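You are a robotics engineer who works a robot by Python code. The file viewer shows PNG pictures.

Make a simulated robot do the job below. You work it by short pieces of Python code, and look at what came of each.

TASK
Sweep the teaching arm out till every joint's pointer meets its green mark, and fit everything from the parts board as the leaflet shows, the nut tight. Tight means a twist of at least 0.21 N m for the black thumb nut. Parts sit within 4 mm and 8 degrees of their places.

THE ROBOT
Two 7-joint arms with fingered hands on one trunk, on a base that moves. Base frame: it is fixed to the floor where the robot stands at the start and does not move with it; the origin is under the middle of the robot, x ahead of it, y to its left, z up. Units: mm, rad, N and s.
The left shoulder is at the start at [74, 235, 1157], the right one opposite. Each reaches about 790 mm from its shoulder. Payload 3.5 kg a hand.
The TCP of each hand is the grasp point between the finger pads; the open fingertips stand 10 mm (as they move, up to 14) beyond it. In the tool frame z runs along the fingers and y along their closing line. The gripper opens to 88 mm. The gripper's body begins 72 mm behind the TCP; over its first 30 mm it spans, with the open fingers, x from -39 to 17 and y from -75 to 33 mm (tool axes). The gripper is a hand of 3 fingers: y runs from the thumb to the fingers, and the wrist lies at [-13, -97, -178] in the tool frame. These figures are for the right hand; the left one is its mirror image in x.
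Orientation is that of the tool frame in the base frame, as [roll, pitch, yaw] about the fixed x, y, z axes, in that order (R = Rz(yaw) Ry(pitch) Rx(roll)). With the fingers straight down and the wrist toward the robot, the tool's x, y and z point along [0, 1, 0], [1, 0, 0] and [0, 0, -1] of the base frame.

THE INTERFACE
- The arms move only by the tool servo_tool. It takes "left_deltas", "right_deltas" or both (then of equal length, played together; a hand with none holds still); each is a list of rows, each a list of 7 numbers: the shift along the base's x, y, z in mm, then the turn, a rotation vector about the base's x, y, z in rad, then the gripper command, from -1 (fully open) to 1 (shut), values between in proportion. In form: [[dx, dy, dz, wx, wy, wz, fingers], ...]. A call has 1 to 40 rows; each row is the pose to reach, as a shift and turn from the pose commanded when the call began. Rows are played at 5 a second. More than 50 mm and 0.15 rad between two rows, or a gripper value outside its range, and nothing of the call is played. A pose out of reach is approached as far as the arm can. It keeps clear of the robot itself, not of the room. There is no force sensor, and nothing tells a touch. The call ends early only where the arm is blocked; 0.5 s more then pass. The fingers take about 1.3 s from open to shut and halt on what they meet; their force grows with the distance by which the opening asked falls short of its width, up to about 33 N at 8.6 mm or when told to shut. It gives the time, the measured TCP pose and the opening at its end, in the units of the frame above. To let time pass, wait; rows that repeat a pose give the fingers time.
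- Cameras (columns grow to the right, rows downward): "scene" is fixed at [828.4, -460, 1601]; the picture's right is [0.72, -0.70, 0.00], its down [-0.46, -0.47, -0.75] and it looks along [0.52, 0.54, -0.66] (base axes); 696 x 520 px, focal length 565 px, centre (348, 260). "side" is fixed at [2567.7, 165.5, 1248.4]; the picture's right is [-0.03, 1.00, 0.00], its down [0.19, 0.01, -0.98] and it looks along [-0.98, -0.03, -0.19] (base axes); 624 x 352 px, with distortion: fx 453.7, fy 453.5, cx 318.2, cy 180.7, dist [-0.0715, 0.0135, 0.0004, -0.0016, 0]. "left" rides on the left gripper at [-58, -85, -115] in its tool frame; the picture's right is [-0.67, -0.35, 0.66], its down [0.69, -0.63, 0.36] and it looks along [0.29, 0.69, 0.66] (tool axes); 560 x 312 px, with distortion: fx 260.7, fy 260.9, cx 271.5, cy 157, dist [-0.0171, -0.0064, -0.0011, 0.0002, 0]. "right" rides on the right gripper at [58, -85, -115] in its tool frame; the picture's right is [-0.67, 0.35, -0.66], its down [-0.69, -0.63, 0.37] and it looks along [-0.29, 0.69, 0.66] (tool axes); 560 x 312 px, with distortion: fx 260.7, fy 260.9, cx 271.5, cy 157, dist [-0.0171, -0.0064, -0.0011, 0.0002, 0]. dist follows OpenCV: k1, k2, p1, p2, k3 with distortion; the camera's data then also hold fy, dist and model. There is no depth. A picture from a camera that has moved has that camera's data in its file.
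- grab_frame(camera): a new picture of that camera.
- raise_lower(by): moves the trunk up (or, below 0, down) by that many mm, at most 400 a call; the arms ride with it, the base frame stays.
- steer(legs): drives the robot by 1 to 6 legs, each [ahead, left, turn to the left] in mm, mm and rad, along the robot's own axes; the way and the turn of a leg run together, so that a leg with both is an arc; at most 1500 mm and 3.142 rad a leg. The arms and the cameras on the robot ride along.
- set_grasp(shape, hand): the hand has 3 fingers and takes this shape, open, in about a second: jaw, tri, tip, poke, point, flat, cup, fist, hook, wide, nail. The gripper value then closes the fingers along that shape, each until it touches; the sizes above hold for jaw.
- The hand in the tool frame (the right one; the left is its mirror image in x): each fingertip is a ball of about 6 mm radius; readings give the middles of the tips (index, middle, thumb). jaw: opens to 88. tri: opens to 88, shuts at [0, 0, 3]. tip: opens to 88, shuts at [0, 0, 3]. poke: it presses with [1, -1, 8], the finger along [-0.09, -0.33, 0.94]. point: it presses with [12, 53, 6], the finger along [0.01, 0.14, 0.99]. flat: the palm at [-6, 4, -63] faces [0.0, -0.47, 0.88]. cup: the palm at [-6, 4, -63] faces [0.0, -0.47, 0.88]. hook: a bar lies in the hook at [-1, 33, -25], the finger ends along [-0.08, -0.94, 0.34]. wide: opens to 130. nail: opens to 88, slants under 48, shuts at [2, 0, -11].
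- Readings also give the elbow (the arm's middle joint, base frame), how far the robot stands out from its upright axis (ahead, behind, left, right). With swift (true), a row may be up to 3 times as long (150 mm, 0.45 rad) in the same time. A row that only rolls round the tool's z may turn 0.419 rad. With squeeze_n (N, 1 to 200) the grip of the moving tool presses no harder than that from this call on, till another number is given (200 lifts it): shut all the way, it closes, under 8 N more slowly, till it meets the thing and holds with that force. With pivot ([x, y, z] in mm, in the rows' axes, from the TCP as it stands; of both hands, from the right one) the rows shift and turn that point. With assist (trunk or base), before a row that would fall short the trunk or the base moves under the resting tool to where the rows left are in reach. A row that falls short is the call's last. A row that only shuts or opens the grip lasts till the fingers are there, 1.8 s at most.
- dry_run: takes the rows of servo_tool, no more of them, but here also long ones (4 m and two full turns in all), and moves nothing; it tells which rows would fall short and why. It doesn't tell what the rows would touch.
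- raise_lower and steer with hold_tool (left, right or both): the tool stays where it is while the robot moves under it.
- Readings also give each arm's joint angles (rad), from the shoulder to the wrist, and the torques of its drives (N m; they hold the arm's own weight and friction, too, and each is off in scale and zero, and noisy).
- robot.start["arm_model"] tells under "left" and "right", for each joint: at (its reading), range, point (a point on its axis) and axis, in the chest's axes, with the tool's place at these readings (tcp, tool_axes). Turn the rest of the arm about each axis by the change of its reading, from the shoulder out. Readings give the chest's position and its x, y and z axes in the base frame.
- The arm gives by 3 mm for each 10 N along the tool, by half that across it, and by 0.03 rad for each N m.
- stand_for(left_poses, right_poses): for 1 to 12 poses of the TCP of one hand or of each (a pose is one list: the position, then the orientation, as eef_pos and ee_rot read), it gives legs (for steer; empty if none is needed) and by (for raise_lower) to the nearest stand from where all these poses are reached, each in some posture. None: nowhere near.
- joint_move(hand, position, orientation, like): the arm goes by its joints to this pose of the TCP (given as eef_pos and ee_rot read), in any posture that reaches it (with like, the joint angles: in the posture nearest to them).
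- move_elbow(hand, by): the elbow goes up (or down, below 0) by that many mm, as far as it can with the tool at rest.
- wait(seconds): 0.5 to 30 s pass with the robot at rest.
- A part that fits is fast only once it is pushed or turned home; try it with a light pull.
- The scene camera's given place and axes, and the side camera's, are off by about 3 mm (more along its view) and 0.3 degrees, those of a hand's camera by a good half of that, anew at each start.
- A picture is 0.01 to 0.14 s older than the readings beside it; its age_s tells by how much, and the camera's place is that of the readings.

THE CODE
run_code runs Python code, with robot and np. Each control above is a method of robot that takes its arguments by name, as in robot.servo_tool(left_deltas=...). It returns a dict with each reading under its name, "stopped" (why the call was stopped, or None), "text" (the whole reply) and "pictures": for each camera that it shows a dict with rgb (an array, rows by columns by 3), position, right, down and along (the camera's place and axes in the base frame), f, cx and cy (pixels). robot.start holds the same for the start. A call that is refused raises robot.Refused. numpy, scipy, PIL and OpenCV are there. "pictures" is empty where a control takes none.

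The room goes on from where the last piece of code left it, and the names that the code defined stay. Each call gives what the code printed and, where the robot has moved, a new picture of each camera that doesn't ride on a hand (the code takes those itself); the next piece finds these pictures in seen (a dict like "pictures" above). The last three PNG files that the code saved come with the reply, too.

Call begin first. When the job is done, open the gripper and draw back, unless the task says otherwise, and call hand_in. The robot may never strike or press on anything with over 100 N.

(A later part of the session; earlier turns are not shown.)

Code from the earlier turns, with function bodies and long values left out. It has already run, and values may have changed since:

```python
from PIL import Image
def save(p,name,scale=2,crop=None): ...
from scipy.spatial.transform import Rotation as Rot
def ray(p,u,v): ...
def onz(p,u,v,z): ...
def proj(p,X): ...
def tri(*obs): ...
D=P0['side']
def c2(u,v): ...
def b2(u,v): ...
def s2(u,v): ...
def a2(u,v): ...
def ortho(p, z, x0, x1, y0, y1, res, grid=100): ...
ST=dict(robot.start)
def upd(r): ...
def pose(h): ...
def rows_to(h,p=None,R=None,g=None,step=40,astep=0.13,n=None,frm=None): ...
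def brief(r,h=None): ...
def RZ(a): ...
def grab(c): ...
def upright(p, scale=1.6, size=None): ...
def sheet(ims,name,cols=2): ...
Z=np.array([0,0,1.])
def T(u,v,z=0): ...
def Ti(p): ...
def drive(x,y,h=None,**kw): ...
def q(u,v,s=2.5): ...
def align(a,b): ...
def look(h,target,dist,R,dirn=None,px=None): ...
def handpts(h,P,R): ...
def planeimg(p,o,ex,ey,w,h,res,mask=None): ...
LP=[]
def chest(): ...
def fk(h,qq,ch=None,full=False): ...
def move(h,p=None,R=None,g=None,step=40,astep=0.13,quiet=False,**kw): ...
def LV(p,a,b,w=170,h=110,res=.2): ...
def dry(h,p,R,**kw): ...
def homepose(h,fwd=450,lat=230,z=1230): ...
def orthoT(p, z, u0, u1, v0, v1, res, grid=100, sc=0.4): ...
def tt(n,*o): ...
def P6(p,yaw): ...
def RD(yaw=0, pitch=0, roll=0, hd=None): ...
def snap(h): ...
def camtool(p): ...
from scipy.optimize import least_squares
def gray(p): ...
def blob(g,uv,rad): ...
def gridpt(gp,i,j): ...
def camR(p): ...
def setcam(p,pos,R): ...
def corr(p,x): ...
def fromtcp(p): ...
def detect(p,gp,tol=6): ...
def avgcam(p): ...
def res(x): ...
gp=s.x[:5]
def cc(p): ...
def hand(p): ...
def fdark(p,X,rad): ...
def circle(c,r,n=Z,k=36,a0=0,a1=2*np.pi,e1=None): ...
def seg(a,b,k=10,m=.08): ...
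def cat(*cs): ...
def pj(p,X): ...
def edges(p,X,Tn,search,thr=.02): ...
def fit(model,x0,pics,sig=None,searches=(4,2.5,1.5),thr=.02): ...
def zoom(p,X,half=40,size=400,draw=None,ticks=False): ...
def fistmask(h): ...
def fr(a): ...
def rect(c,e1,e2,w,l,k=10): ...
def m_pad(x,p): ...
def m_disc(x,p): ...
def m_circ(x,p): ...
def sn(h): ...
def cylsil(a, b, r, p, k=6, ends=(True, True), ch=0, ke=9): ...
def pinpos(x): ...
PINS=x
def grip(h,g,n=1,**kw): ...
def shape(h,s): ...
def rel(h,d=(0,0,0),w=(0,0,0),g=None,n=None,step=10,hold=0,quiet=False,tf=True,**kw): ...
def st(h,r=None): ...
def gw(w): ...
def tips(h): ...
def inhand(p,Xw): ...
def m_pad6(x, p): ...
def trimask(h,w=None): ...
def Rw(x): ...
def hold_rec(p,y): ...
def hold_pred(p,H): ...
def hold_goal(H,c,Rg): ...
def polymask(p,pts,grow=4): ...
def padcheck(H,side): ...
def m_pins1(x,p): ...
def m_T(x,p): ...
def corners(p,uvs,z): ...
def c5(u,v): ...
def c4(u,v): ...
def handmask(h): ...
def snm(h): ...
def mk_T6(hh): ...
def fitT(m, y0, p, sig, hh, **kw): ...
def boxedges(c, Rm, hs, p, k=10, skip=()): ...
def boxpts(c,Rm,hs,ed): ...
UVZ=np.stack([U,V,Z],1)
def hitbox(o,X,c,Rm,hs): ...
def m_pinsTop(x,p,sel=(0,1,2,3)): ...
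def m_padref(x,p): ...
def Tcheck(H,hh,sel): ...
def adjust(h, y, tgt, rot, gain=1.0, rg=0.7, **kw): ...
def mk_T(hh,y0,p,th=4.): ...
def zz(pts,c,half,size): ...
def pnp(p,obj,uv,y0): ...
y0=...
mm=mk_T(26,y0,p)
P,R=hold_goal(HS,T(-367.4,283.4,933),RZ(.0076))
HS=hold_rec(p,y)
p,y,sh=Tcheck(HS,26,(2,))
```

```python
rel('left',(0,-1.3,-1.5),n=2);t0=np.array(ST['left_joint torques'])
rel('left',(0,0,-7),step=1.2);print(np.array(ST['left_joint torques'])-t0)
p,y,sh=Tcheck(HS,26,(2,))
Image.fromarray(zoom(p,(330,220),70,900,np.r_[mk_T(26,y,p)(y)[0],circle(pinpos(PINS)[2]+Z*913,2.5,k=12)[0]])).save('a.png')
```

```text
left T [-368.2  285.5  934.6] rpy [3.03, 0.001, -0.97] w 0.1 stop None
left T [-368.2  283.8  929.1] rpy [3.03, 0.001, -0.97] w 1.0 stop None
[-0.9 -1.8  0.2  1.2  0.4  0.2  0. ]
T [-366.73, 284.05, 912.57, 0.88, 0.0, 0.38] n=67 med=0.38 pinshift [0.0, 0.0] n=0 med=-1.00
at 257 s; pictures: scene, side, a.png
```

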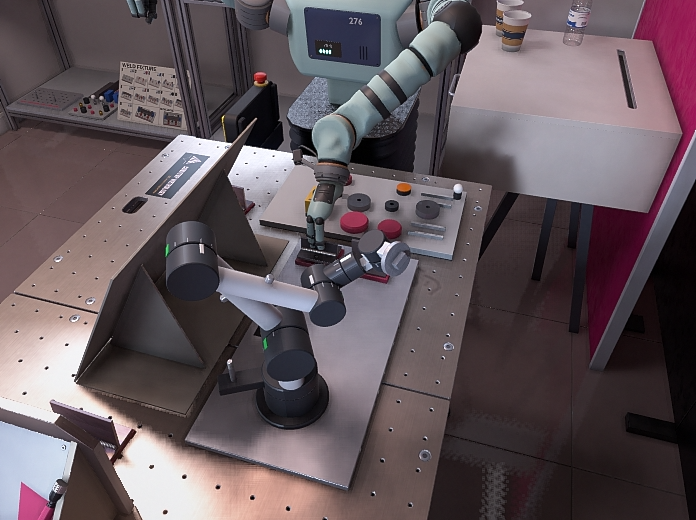

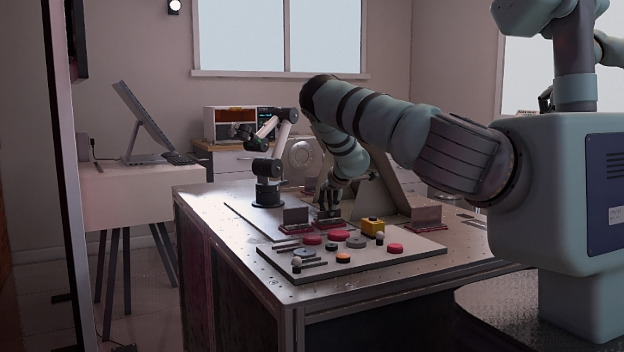

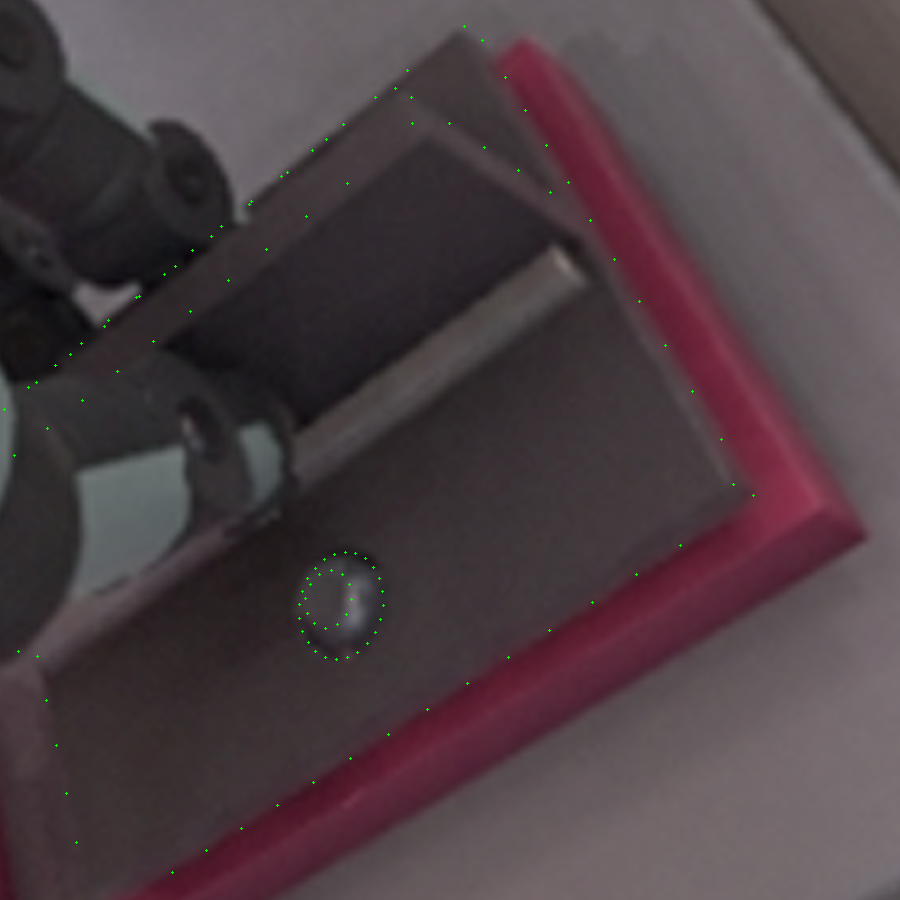

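```python
rel('left',(0,0,-6.5),step=1.2);print(np.array(ST['left_joint torques'])-t0)
grip('left',gw(28),1)
rel('left',(0,0,65),step=12)
shape('left','fist')
move('left',T(-290,170,1010),RD(0,0))
p=snm('left');Image.fromarray(zoom(p,T(-367,233,915),110,900)).save('a.png')
AP=[]
for P,yaw,pit in[((-300,100,1100),0,.35),((-300,250,1120),.5,.35),((-330,-60,1150),-.5,.35),((-330,60,1270),-.2,0.1)]:
    R=RD(yaw,pit);t=dry('left',T(*P),R)
    if 'every' not in t: print(P,t);continue
    move('left',T(*P),R,quiet=True);AP.append(snm('left'))
sheet([upright(p,1.4) for p in AP],'b.png',2)
```

```text
left T [-367.5  284.5  924.6] rpy [3.028, 0.001, -0.97] w 1.0 stop None
[-2.9 -1.8 -1.9  3.1  1.   0.1 -0.1]
left T [-366.9  284.9  987.7] rpy [3.03, 0.001, -0.97] w 28.6 stop None
t=264.7 stopped=None | left [1478.2, 91.8, 1010.3] [3.132, -0.003, -1.082] w=0.0
at 272 s; pictures: scene, side, a.png, b.png
```

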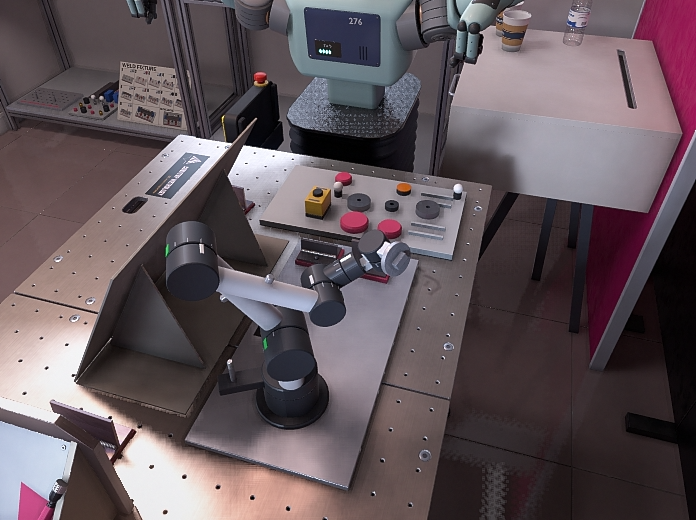

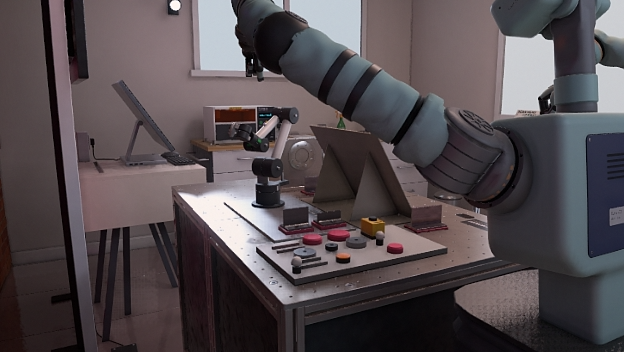

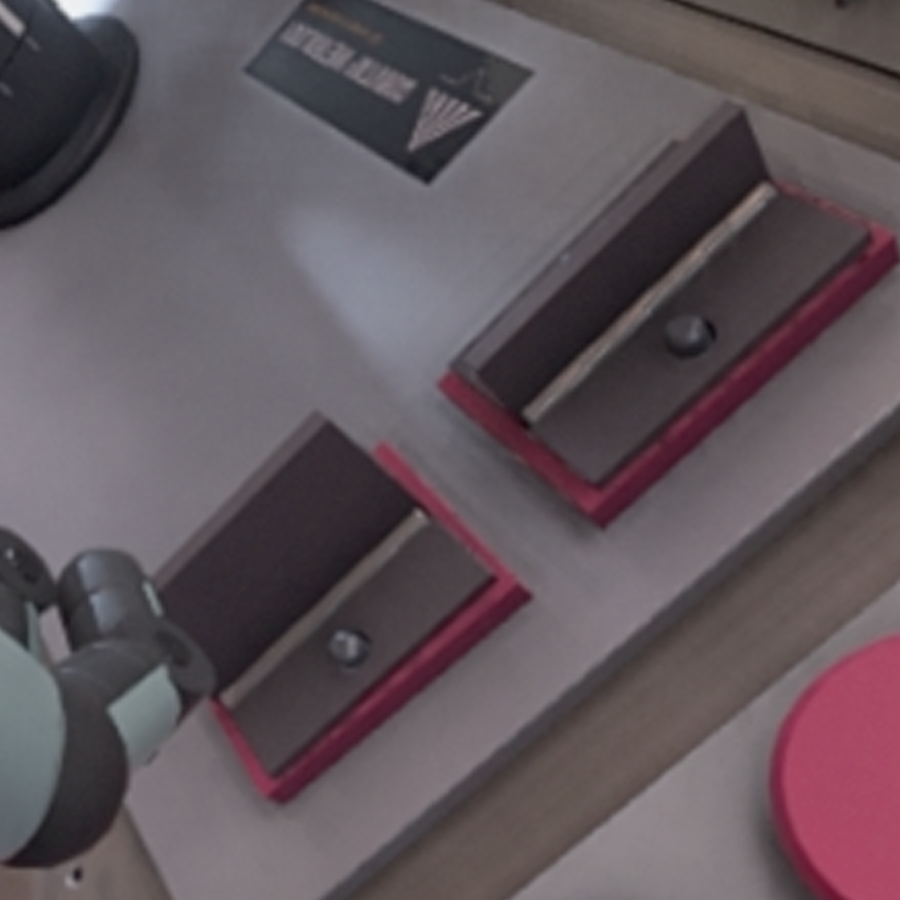

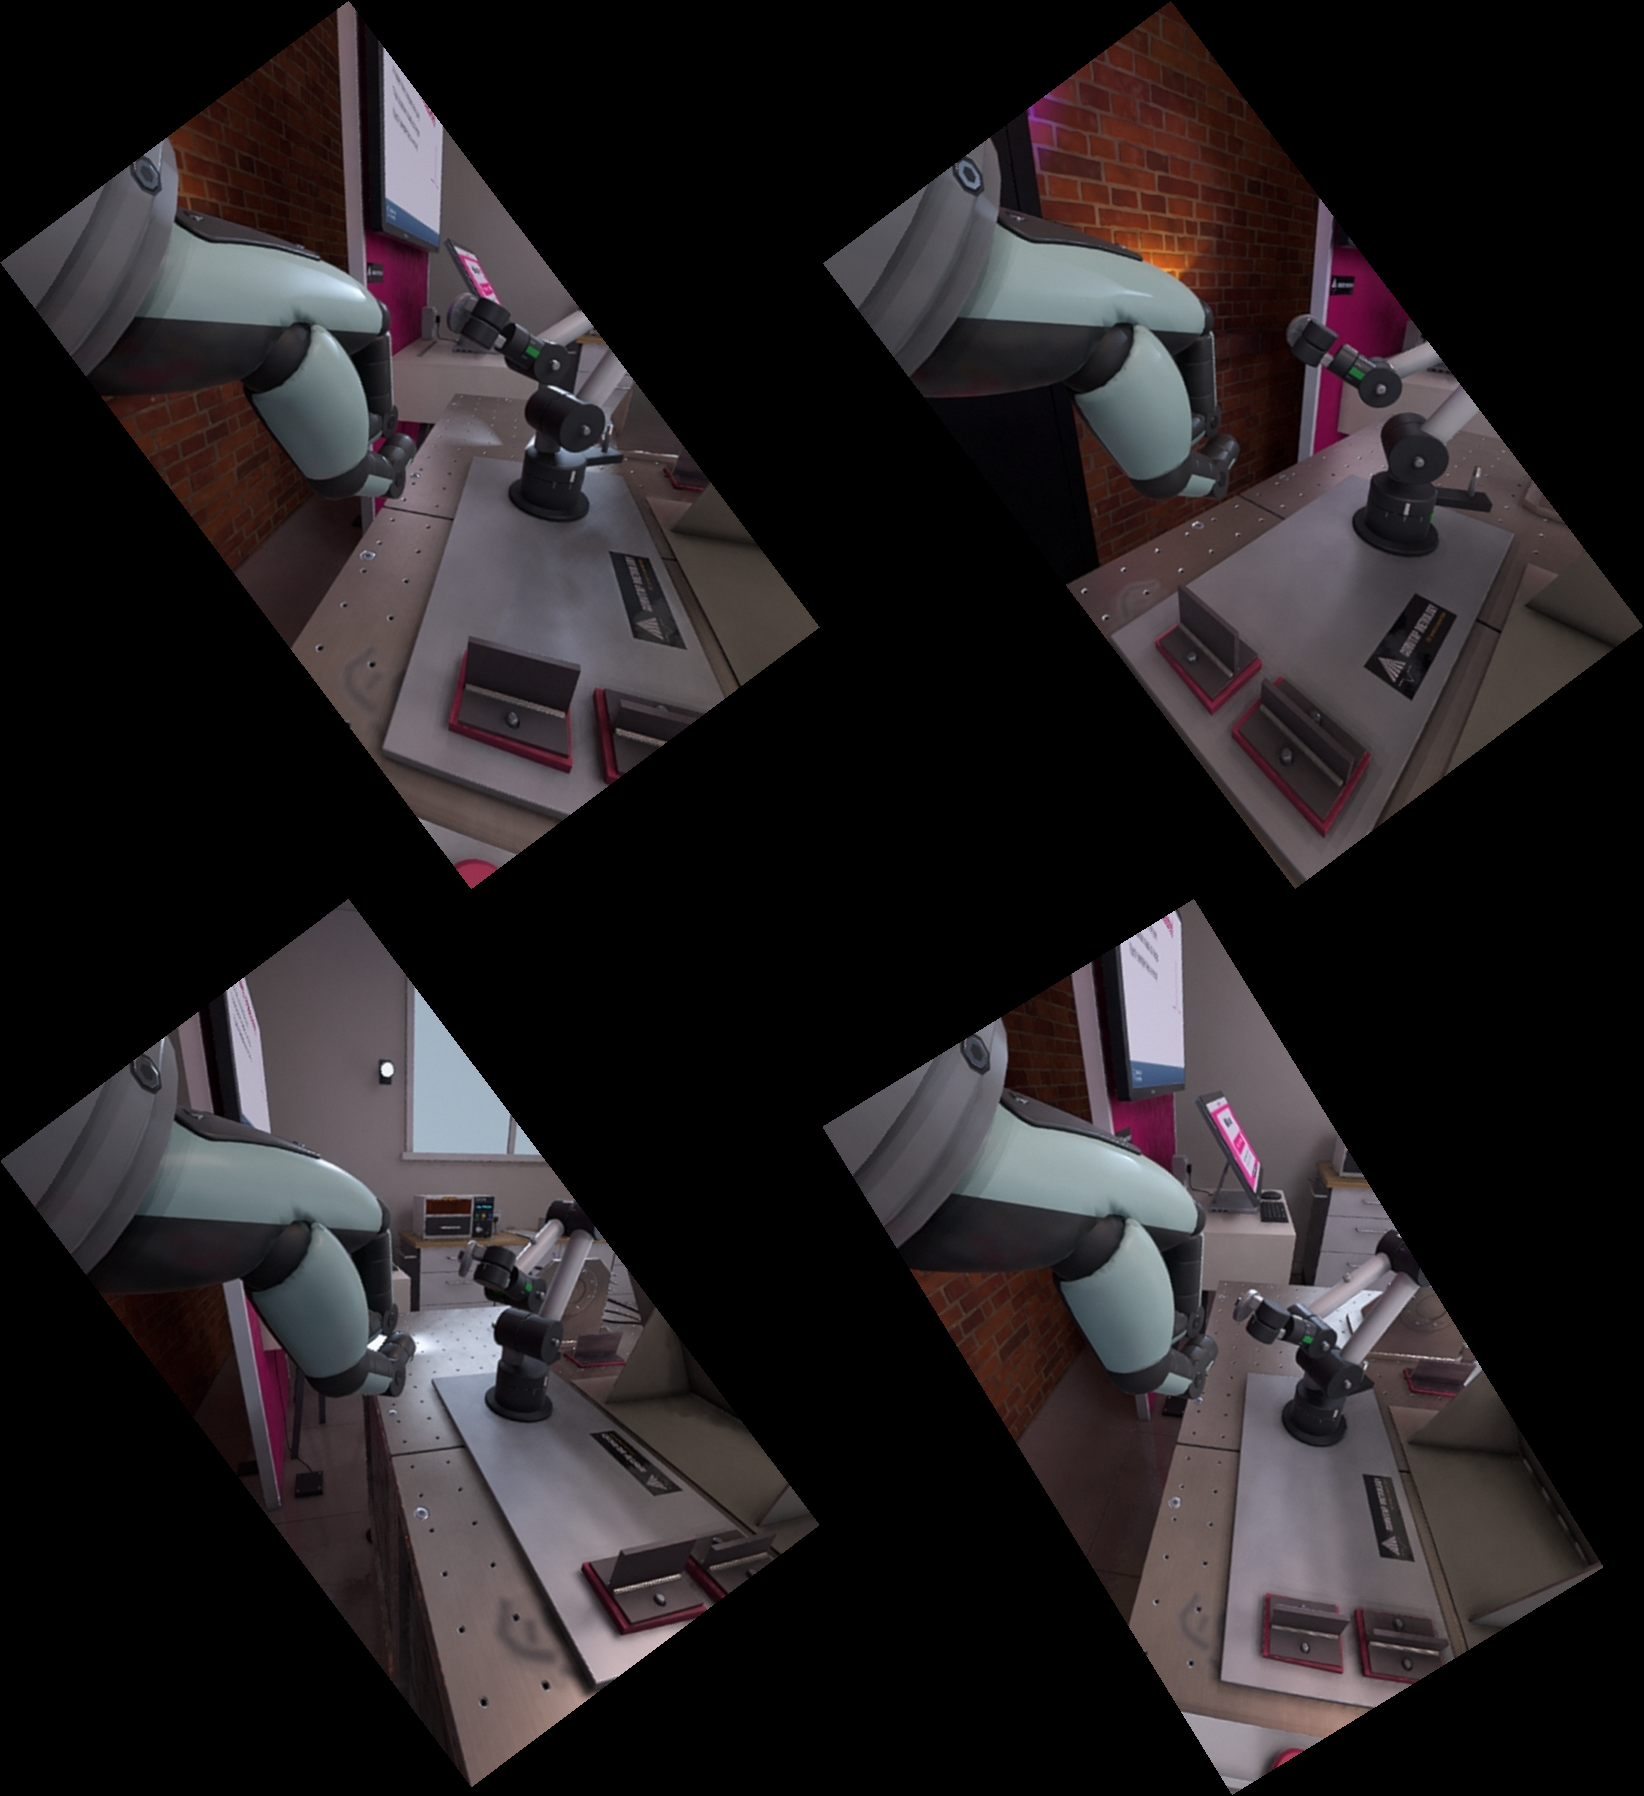

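```python
S1=dict(seen['scene']);g=gray(S1);obs=[]
for i in range(-22,2):
    for j in range(-12,4):
        X=gridpt(gp,i,j);uv=pj(S1,X)[0]
        b=blob(g,uv,1.8)
        if b is not None:
            b=blob(g,b,1.6)
            if b is not None and np.linalg.norm(b-uv)<5: obs.append((i,j,X,b))
print(len(obs))
def res(x): return np.r_[(pj(corr(S1,x),np.array([o[2] for o in obs]))-np.array([o[3] for o in obs])).ravel()/.3,x[:3]/4,x[3:]/.006]
s=least_squares(res,np.zeros(6),loss='cauchy',x_scale=[1,1,1,.002,.002,.002]);CS=s.x;print(np.round(CS,4).tolist(),np.median(abs(s.fun))*.3)
rr=s.fun[:-6].reshape(-1,2)*.3
print([(o[0],o[1],*np.round(r,1)) for o,r in zip(obs,rr) if np.linalg.norm(r)>.8])
def scene(p=None): return corr(p or grab('scene'),CS)
S1=scene(S1)
Image.fromarray(zoom(S1,(290,320),135,1350,ticks=True)).save('a.png')
sheet([zoom(p,T(-680,200,1060),85,765,ticks=True) for p in AP],'b.png',2)
```

```text
55
[-0.7055, -4.0635, -1.8446, -0.0014, 0.0004, 0.0008] 0.17751743067964298
[]
at 272 s; pictures: a.png, b.png
```

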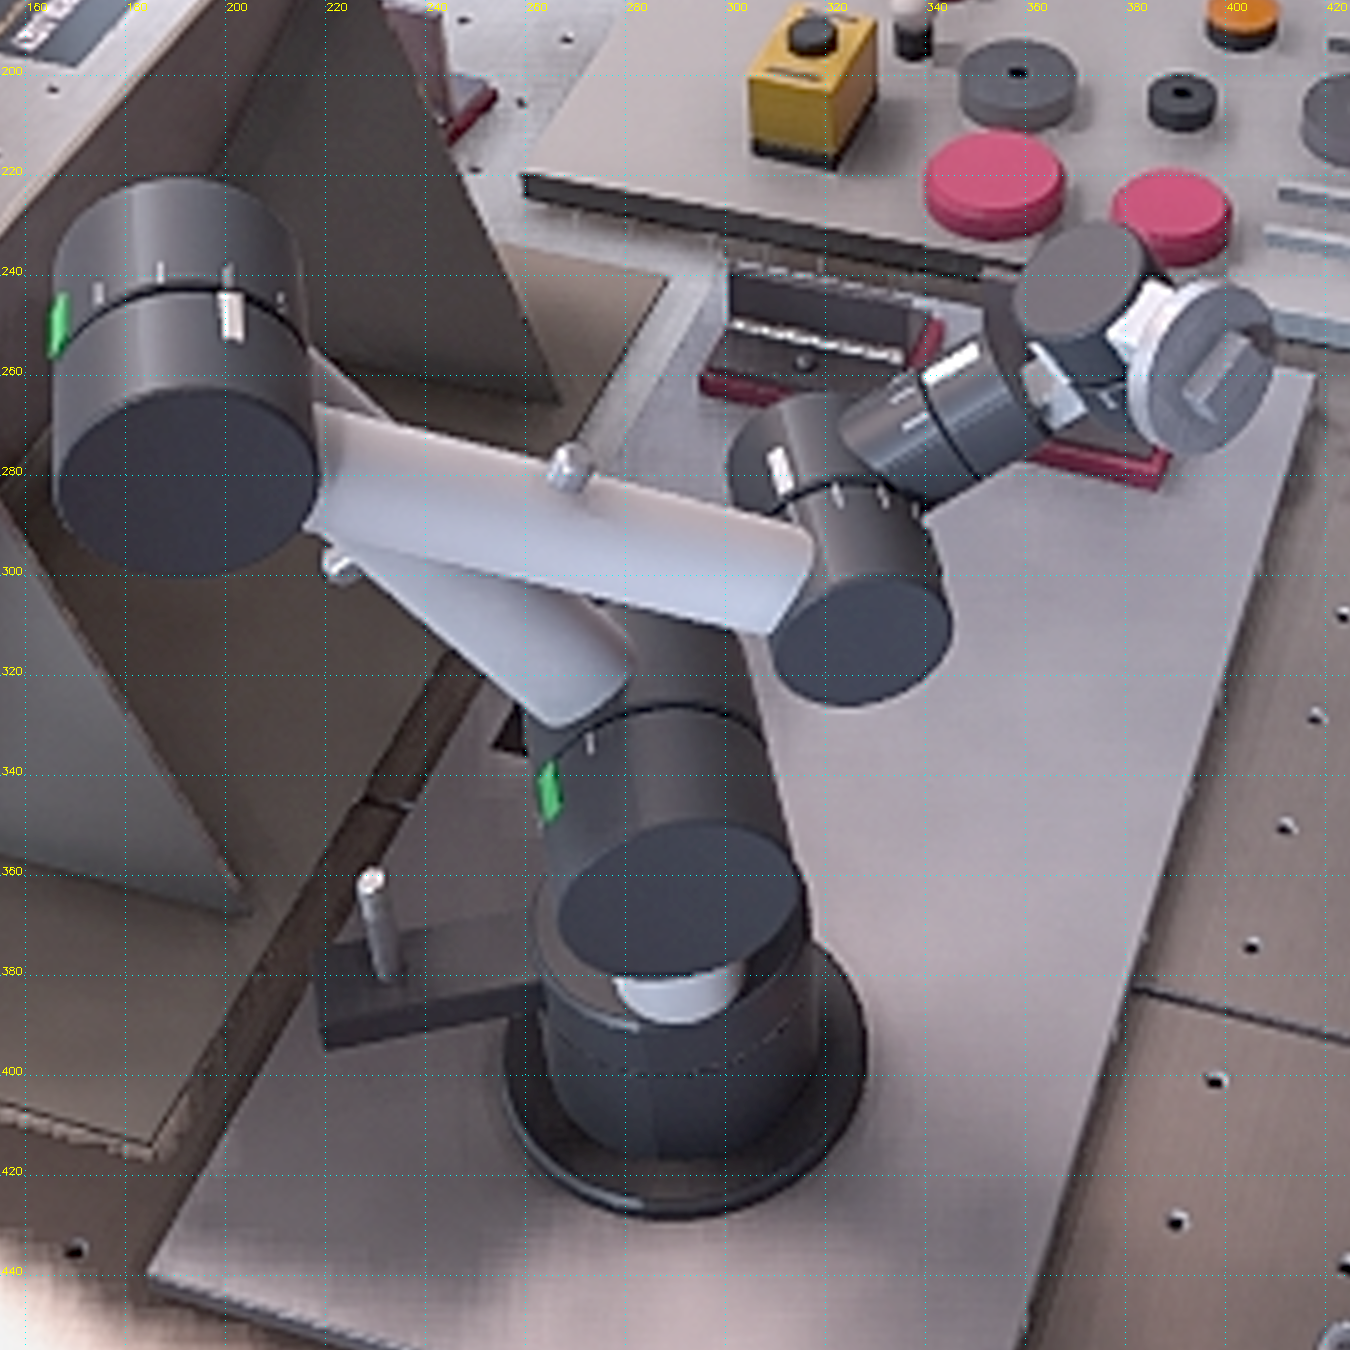

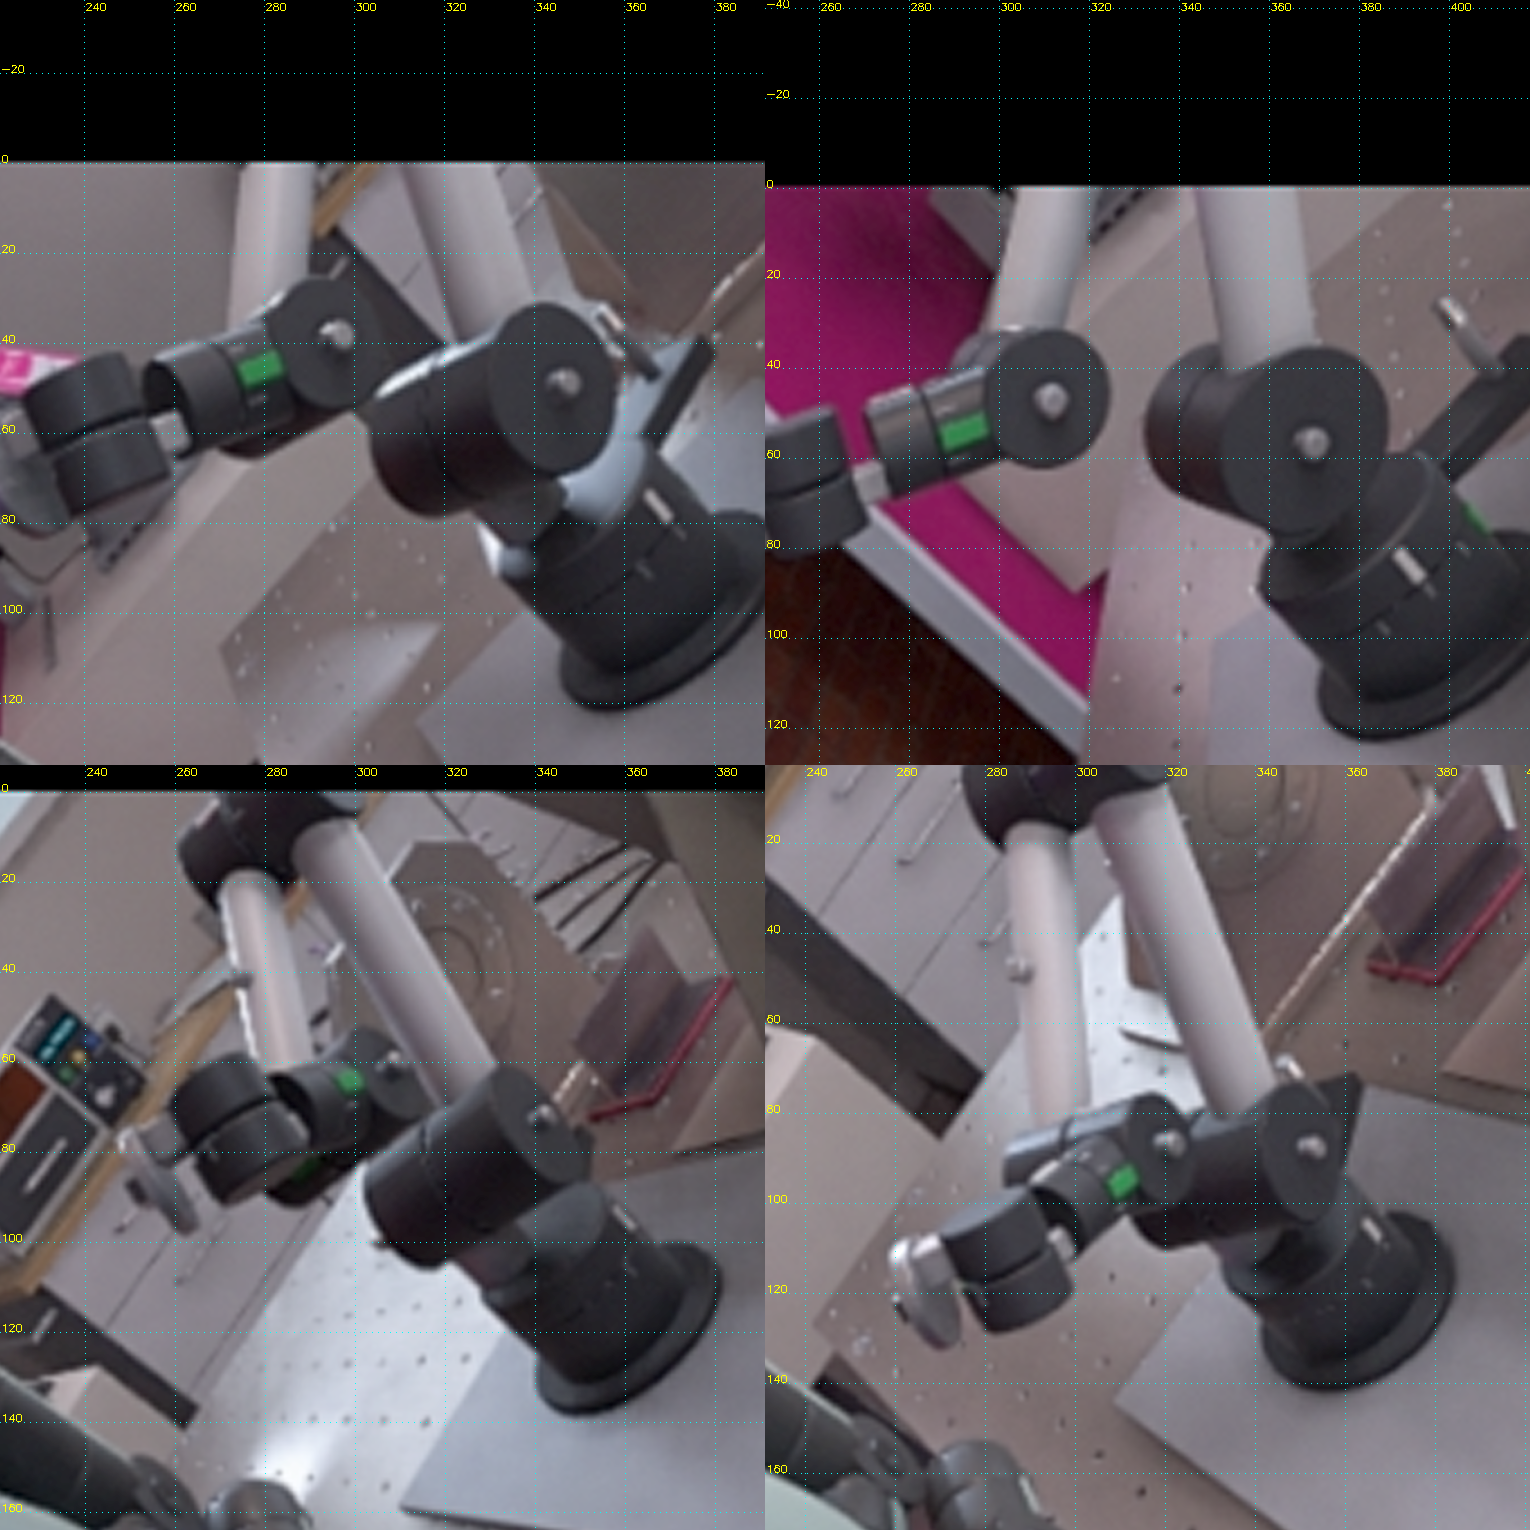

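```python
A0,A1,A2,A3=AP;D1=seen['side']
tt('shoulder stud',(A0,347.3,49.2),(A1,369.8,57.0),(A2,342.7,73),(A3,353,87.8))
tt('wrist stud',(A0,296.8,38.8),(A1,311.8,47.2),(A3,321.5,87))
tt('forearm stud',(S1,268.7,278),(A3,286.8,47.5),(A2,272,42))
tt('post top',(S1,229.3,360.5),(A1,399.5,25.5),(A3,347,68.5))
tt('elbow stud',(LP[0],*q(752,97)),(D,*b2(678,179)))
tt('J6 top face',(S1,371.5,241.5),(A3,283,103.5))
tt('flange',(S1,397,259),(A3,266,121))
print(Ti(onz(S1,292,398,897)))
save(D1,'a.png',10,(215,95,325,220))
```

```text
shoulder stud [-637.3  242.4 1016.8] [0.8 0.4 0.6 1. ]
wrist stud [-616.3  194.3 1096.4] [0.8 0.5 1.2]
forearm stud [-699.   218.5 1157.6] [1.5 1.3 1.9]
post top [-713.1  287.3  998.9] [0.8 1.7 1.6]
elbow stud [-682.   324.8 1182.3] [1.4 1.4]
J6 top face [-594.5  126.  1153.3] [0.2 0.2]
flange [-612.6   87.5 1149.2] [1.1 1.1]
[-679.2  217.2  897. ]
at 272 s; pictures: a.png
```

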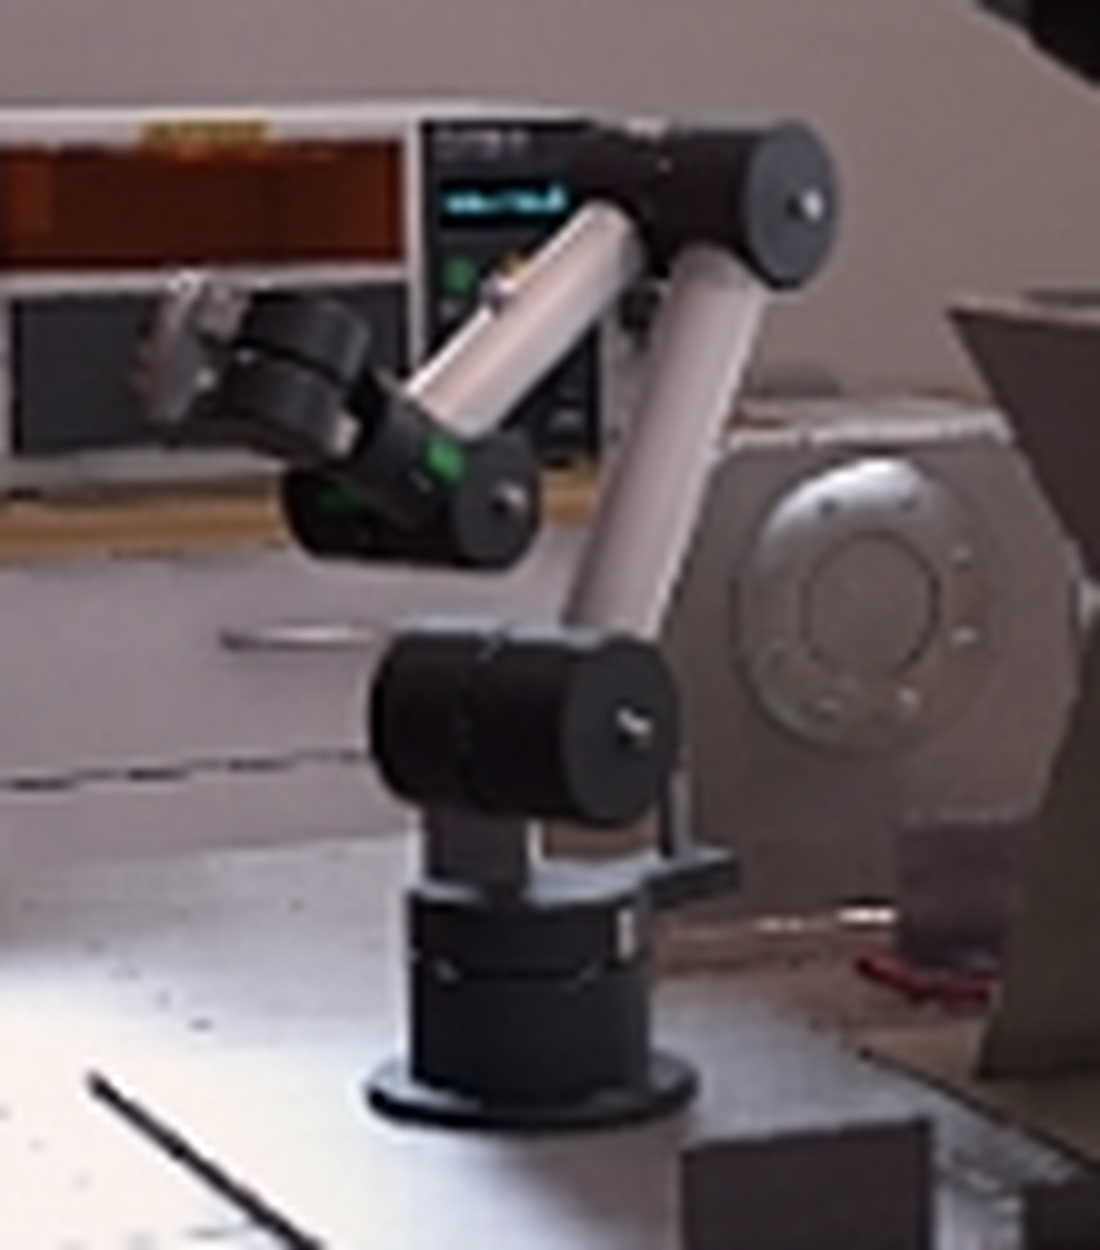

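```python
PN=dict(ub=-678,vb=219,q1=-62,q2=-30,q3=150,q4=-60,q5=90,q6=-30,zs=1016,L1=190,L2=170,L3=80,L4=36,rb=36,rf=48,zt=965,zf=899,r2=29,w2=36,r3=26,w3=34,r4=21,w4=32,rt1=15,rt2=13,r5=17,r6=18,w6=20,rfl=22,y1=18,y2=-17,y3=18,lp=76.5,zp=999,l5=55,sl=10)
KEYS=list(PN)
def Ry(a): return Rot.from_rotvec([0,np.radians(a),0]).as_matrix()
def frames(d):
    R1=UVZ@RZ(np.radians(d['q1']));S_=T(d['ub'],d['vb'],d['zs'])
    R2=R1@Ry(d['q2']);E_=S_+R2[:,2]*d['L1'];R3=R2@Ry(d['q3']);W_=E_+R3[:,2]*d['L2'];R4=R3@Ry(d['q4'])
    Y=R1[:,1];W2=W_+Y*d['y3'];R5=R4@RZ(np.radians(d['q5']));J6=W2+R4[:,2]*d['L3'];R6=R5@Ry(d['q6']);F_=J6+R6[:,2]*d['L4']
    return dict(R1=R1,R2=R2,R3=R3,R4=R4,R5=R5,R6=R6,S=S_,E=E_,W=W_,W2=W2,J6=J6,F=F_,Y=Y)
def cyls(d):
    f=frames(d);Y=f['Y'];B=lambda z:T(d['ub'],d['vb'],z);S_,E_,W_=f['S'],f['E'],f['W'];X1=f['R1'][:,0]
    m1=(S_+E_)/2+Y*d['y1'];m2=(E_+W_)/2+Y*d['y2'];Y5=f['R5'][:,1]
    return [('flangeB',B(893),B(d['zf']),d['rf']),('base',B(d['zf']),B(d['zt']),d['rb']),
     ('sh',S_-Y*d['w2'],S_+Y*d['w2'],d['r2']),('el',E_-Y*d['w3'],E_+Y*d['w2'],d['r3']),('wr',W_-Y*d['w3'],W_+Y*d['w4'],d['r4']),
     ('t1',S_+Y*d['y1'],E_+Y*d['y1'],d['rt1']),('t2',E_+Y*d['y2'],W_+Y*d['y2'],d['rt2']),('j5',f['W2'],f['W2']+f['R4'][:,2]*d['l5'],d['r5']),
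     ('j6',f['J6']-Y5*d['w6'],f['J6']+Y5*d['w6'],d['r6']),('fl',f['F']-f['R6'][:,2]*5,f['F'],d['rfl']),
     ('post',B(d['zt'])-X1*d['lp'],B(d['zp'])-X1*d['lp'],3.5),
     ('s1',S_+Y*d['w2'],S_+Y*(d['w2']+d['sl']),4),('s2',E_+Y*d['w2'],E_+Y*(d['w2']+d['sl']),4),('s3',W_+Y*d['w4'],W_+Y*(d['w4']+d['sl']),4),
     ('m1',m1,m1-f['R2'][:,0]*(d['rt1']+8),4),('m2',m2,m2-f['R3'][:,0]*(d['rt2']+8),4)]
def hitcyl(o,X,a,b,r):
    n=b-a;L=np.linalg.norm(n);n=n/L;r=r-.5;d=X-o;oa=o-a
    dn=d@n;on=oa@n;dp=d-dn[:,None]*n;op=oa-on*n
    A_=(dp*dp).sum(1)+1e-12;B_=dp@op;C_=op@op-r*r;disc=B_*B_-A_*C_;sq=np.sqrt(np.maximum(disc,0))
    with np.errstate(all='ignore'): t1=(.5-on)/dn;t2=(L-.5-on)/dn
    lo=np.maximum((-B_-sq)/A_,np.minimum(t1,t2));hi=np.minimum((-B_+sq)/A_,np.maximum(t1,t2))
    return (disc>0)&(lo<hi)&(lo<1)&(hi>0)
def cylall(a,b,r,p,k):
    n=b-a;L=np.linalg.norm(n);n=n/L;w=p['position']-a;w=w-n*(w@n);dd=np.linalg.norm(w);w/=dd;e2=np.cross(n,w);al=np.arccos(min(r/dd,.999))
    ks=max(3,int(L/8))if k is None else k[0];kc=max(6,int(r*1.2))if k is None else k[1]
    return cat(*[seg(a+r*(np.cos(al)*w+s*np.sin(al)*e2),b+r*(np.cos(al)*w+s*np.sin(al)*e2),ks,.08) for s in(1,-1)],circle(a,r,n,kc,e1=w),circle(b,r,n,kc,e1=w)),(ks,kc)
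KK={c[0]:cylall(*c[1:],S1,None)[1] for c in cyls(PN)}
EXTRA=lambda d:[]
def armpts(d,p,only=None): return cat(*[cylall(*c[1:],p,KK[c[0]])[0] for c in cyls(d) if only is None or c[0] in only])
def vis(d,p,only=None):
    X=armpts(d,p,only)[0];ok=np.ones(len(X),bool)
    for c in cyls(d)+EXTRA(d): ok&=~hitcyl(p['position'],X,*c[1:])
    return ok
def fitarm(d,pics,keys,sig=None,searches=(4,2.5,1.5),only=None,thr=.015):
    d=dict(d)
    for se in searches:
        vv={id(p):vis(d,p,only) for p in pics}
        def m(x,p):
            dd=dict(d);dd.update(zip(keys,x));X,Tn=armpts(dd,p,only);return X[vv[id(p)]],Tn[vv[id(p)]]
        x=fit(m,[d[k] for k in keys],pics,sig=sig or [5.]*len(keys),searches=(se,),thr=thr);d.update(zip(keys,map(float,x)))
    return d
def showarm(d,p,half=None,size=700,c=None):
    X=armpts(d,p)[0][vis(d,p)];uv=pj(p,X);H,W=p['rgb'].shape[:2];uv=np.clip(uv,0,[W,H])
    if c is None: c=(uv.max(0)+uv.min(0))/2
    if half is None: half=(uv.max(0)-uv.min(0)).max()/2+8
    return zoom(p,c,half,size,X)
# coarse fit on picked points
pts=[('s1',A0,347.3,49.2),('s1',A1,369.8,57.0),('s1',A3,353,87.8),('s3',A0,296.8,38.8),('s3',A1,311.8,47.2),('s3',A3,321.5,87),('m2',S1,268.7,278),('m2',A3,286.8,47.5),('post',S1,229.3,360.5),('post',A1,399.5,25.5),
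 ('s2',LP[0],*q(752,97)),('-el',S1,192.5,281.5),('-sh',S1,291.5,365),('-wr',S1,327.5,313),('j6',S1,371.5,241.5),('j6',A3,283,103.5),('fl',S1,397,259),('fl',A3,266,121),('flangeB',S1,292,396.5),('m1',S1,222,298)]
keys=['ub','vb','q1','q2','q3','q4','q5','q6','zs','L1','L2','L3','L4','w2','w3','lp','zp']
def res(x):
    d=dict(PN);d.update(zip(keys,x));cs={c[0]:c for c in cyls(d)}
    return np.r_[np.concatenate([pj(p,cs[n[1:]][1] if n[0]=='-' else cs[n][2])[0]-(u,v) for n,p,u,v in pts]),(x-np.array([PN[k] for k in keys]))/20]
s=least_squares(res,[PN[k] for k in keys]);PA=dict(PN);PA.update(zip(keys,map(float,s.x)));print({k:round(PA[k],1) for k in keys},np.round(s.fun[:40],1))
sheet([showarm(PA,p) for p in(S1,A0,A1,A3)],'a.png',2)
```

```text
{'ub': -675.2, 'vb': 219.2, 'q1': -60.1, 'q2': -30.0, 'q3': 150.5, 'q4': -56.8, 'q5': 78.5, 'q6': -55.9, 'zs': 1019.6, 'L1': 190.1, 'L2': 171.1, 'L3': 86.1, 'L4': 36.1, 'w2': 37.7, 'w3': 33.5, 'lp': 78.5, 'zp': 999.4} [ 0.1 -0.7 -0.9 -0.2  0.8 -1.2  0.4 -0.  -0.6  0.7  1.  -0.8  0.8 -2.1  0.3 -1.1 -0.6  1.1 -1.3  0.   0.  -0.8 -1.6 -0.7 -1.8 -1.2 -0.2  0.8 -0.   0.9 -0.5
  0.2  0.5 -0.2  0.2 -0.9 -0.4 -1.8  4.3  5.6]
at 272 s; pictures: a.png
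```

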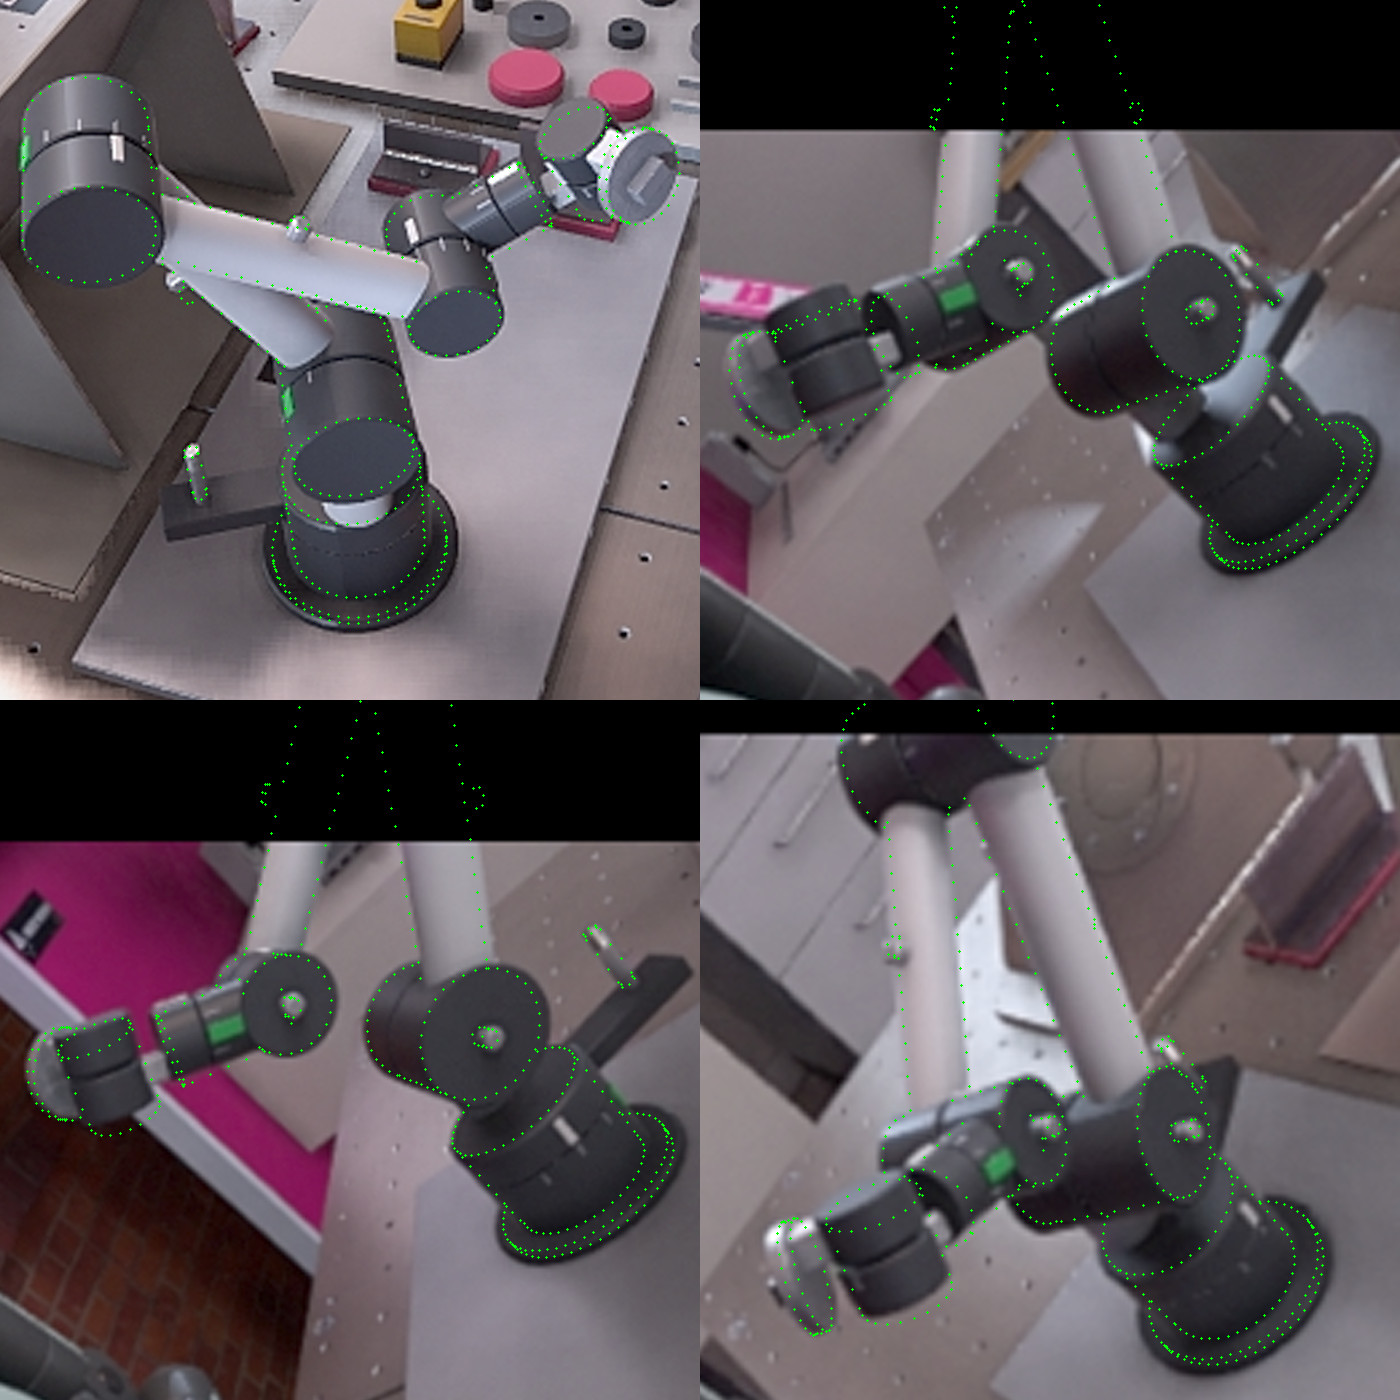

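```python
PA.update(q5=90,q6=-60,q4=-60,L3=85,rf=53,rb=37.5,r6=19,w6=19)
pics=[S1,A0,A1,A2,A3]
PA=fitarm(PA,pics,KEYS,searches=(3,2,1.5,1.2))
print({k:round(v,1) for k,v in PA.items()},fit.info)
sheet([showarm(PA,p) for p in(S1,A0,A1,A3)],'a.png',2)
```

```text
{'ub': -675.3, 'vb': 219.0, 'q1': -59.2, 'q2': -29.8, 'q3': 150.1, 'q4': -59.7, 'q5': 89.3, 'q6': -60.7, 'zs': 1018.9, 'L1': 189.4, 'L2': 169.4, 'L3': 87.9, 'L4': 35.8, 'rb': 37.9, 'rf': 54.7, 'zt': 965.4, 'zf': 894.8, 'r2': 31.3, 'w2': 40.1, 'r3': 27.8, 'w3': 33.5, 'r4': 22.4, 'w4': 34.1, 'rt1': 16.2, 'rt2': 14.1, 'r5': 16.4, 'r6': 18.1, 'w6': 20.5, 'rfl': 22.0, 'y1': 21.4, 'y2': -18.1, 'y3': 17.6, 'lp': 78.5, 'zp': 1001.0, 'l5': 59.3, 'sl': 7.8} n=2276 med=0.39
at 272 s; pictures: a.png
```

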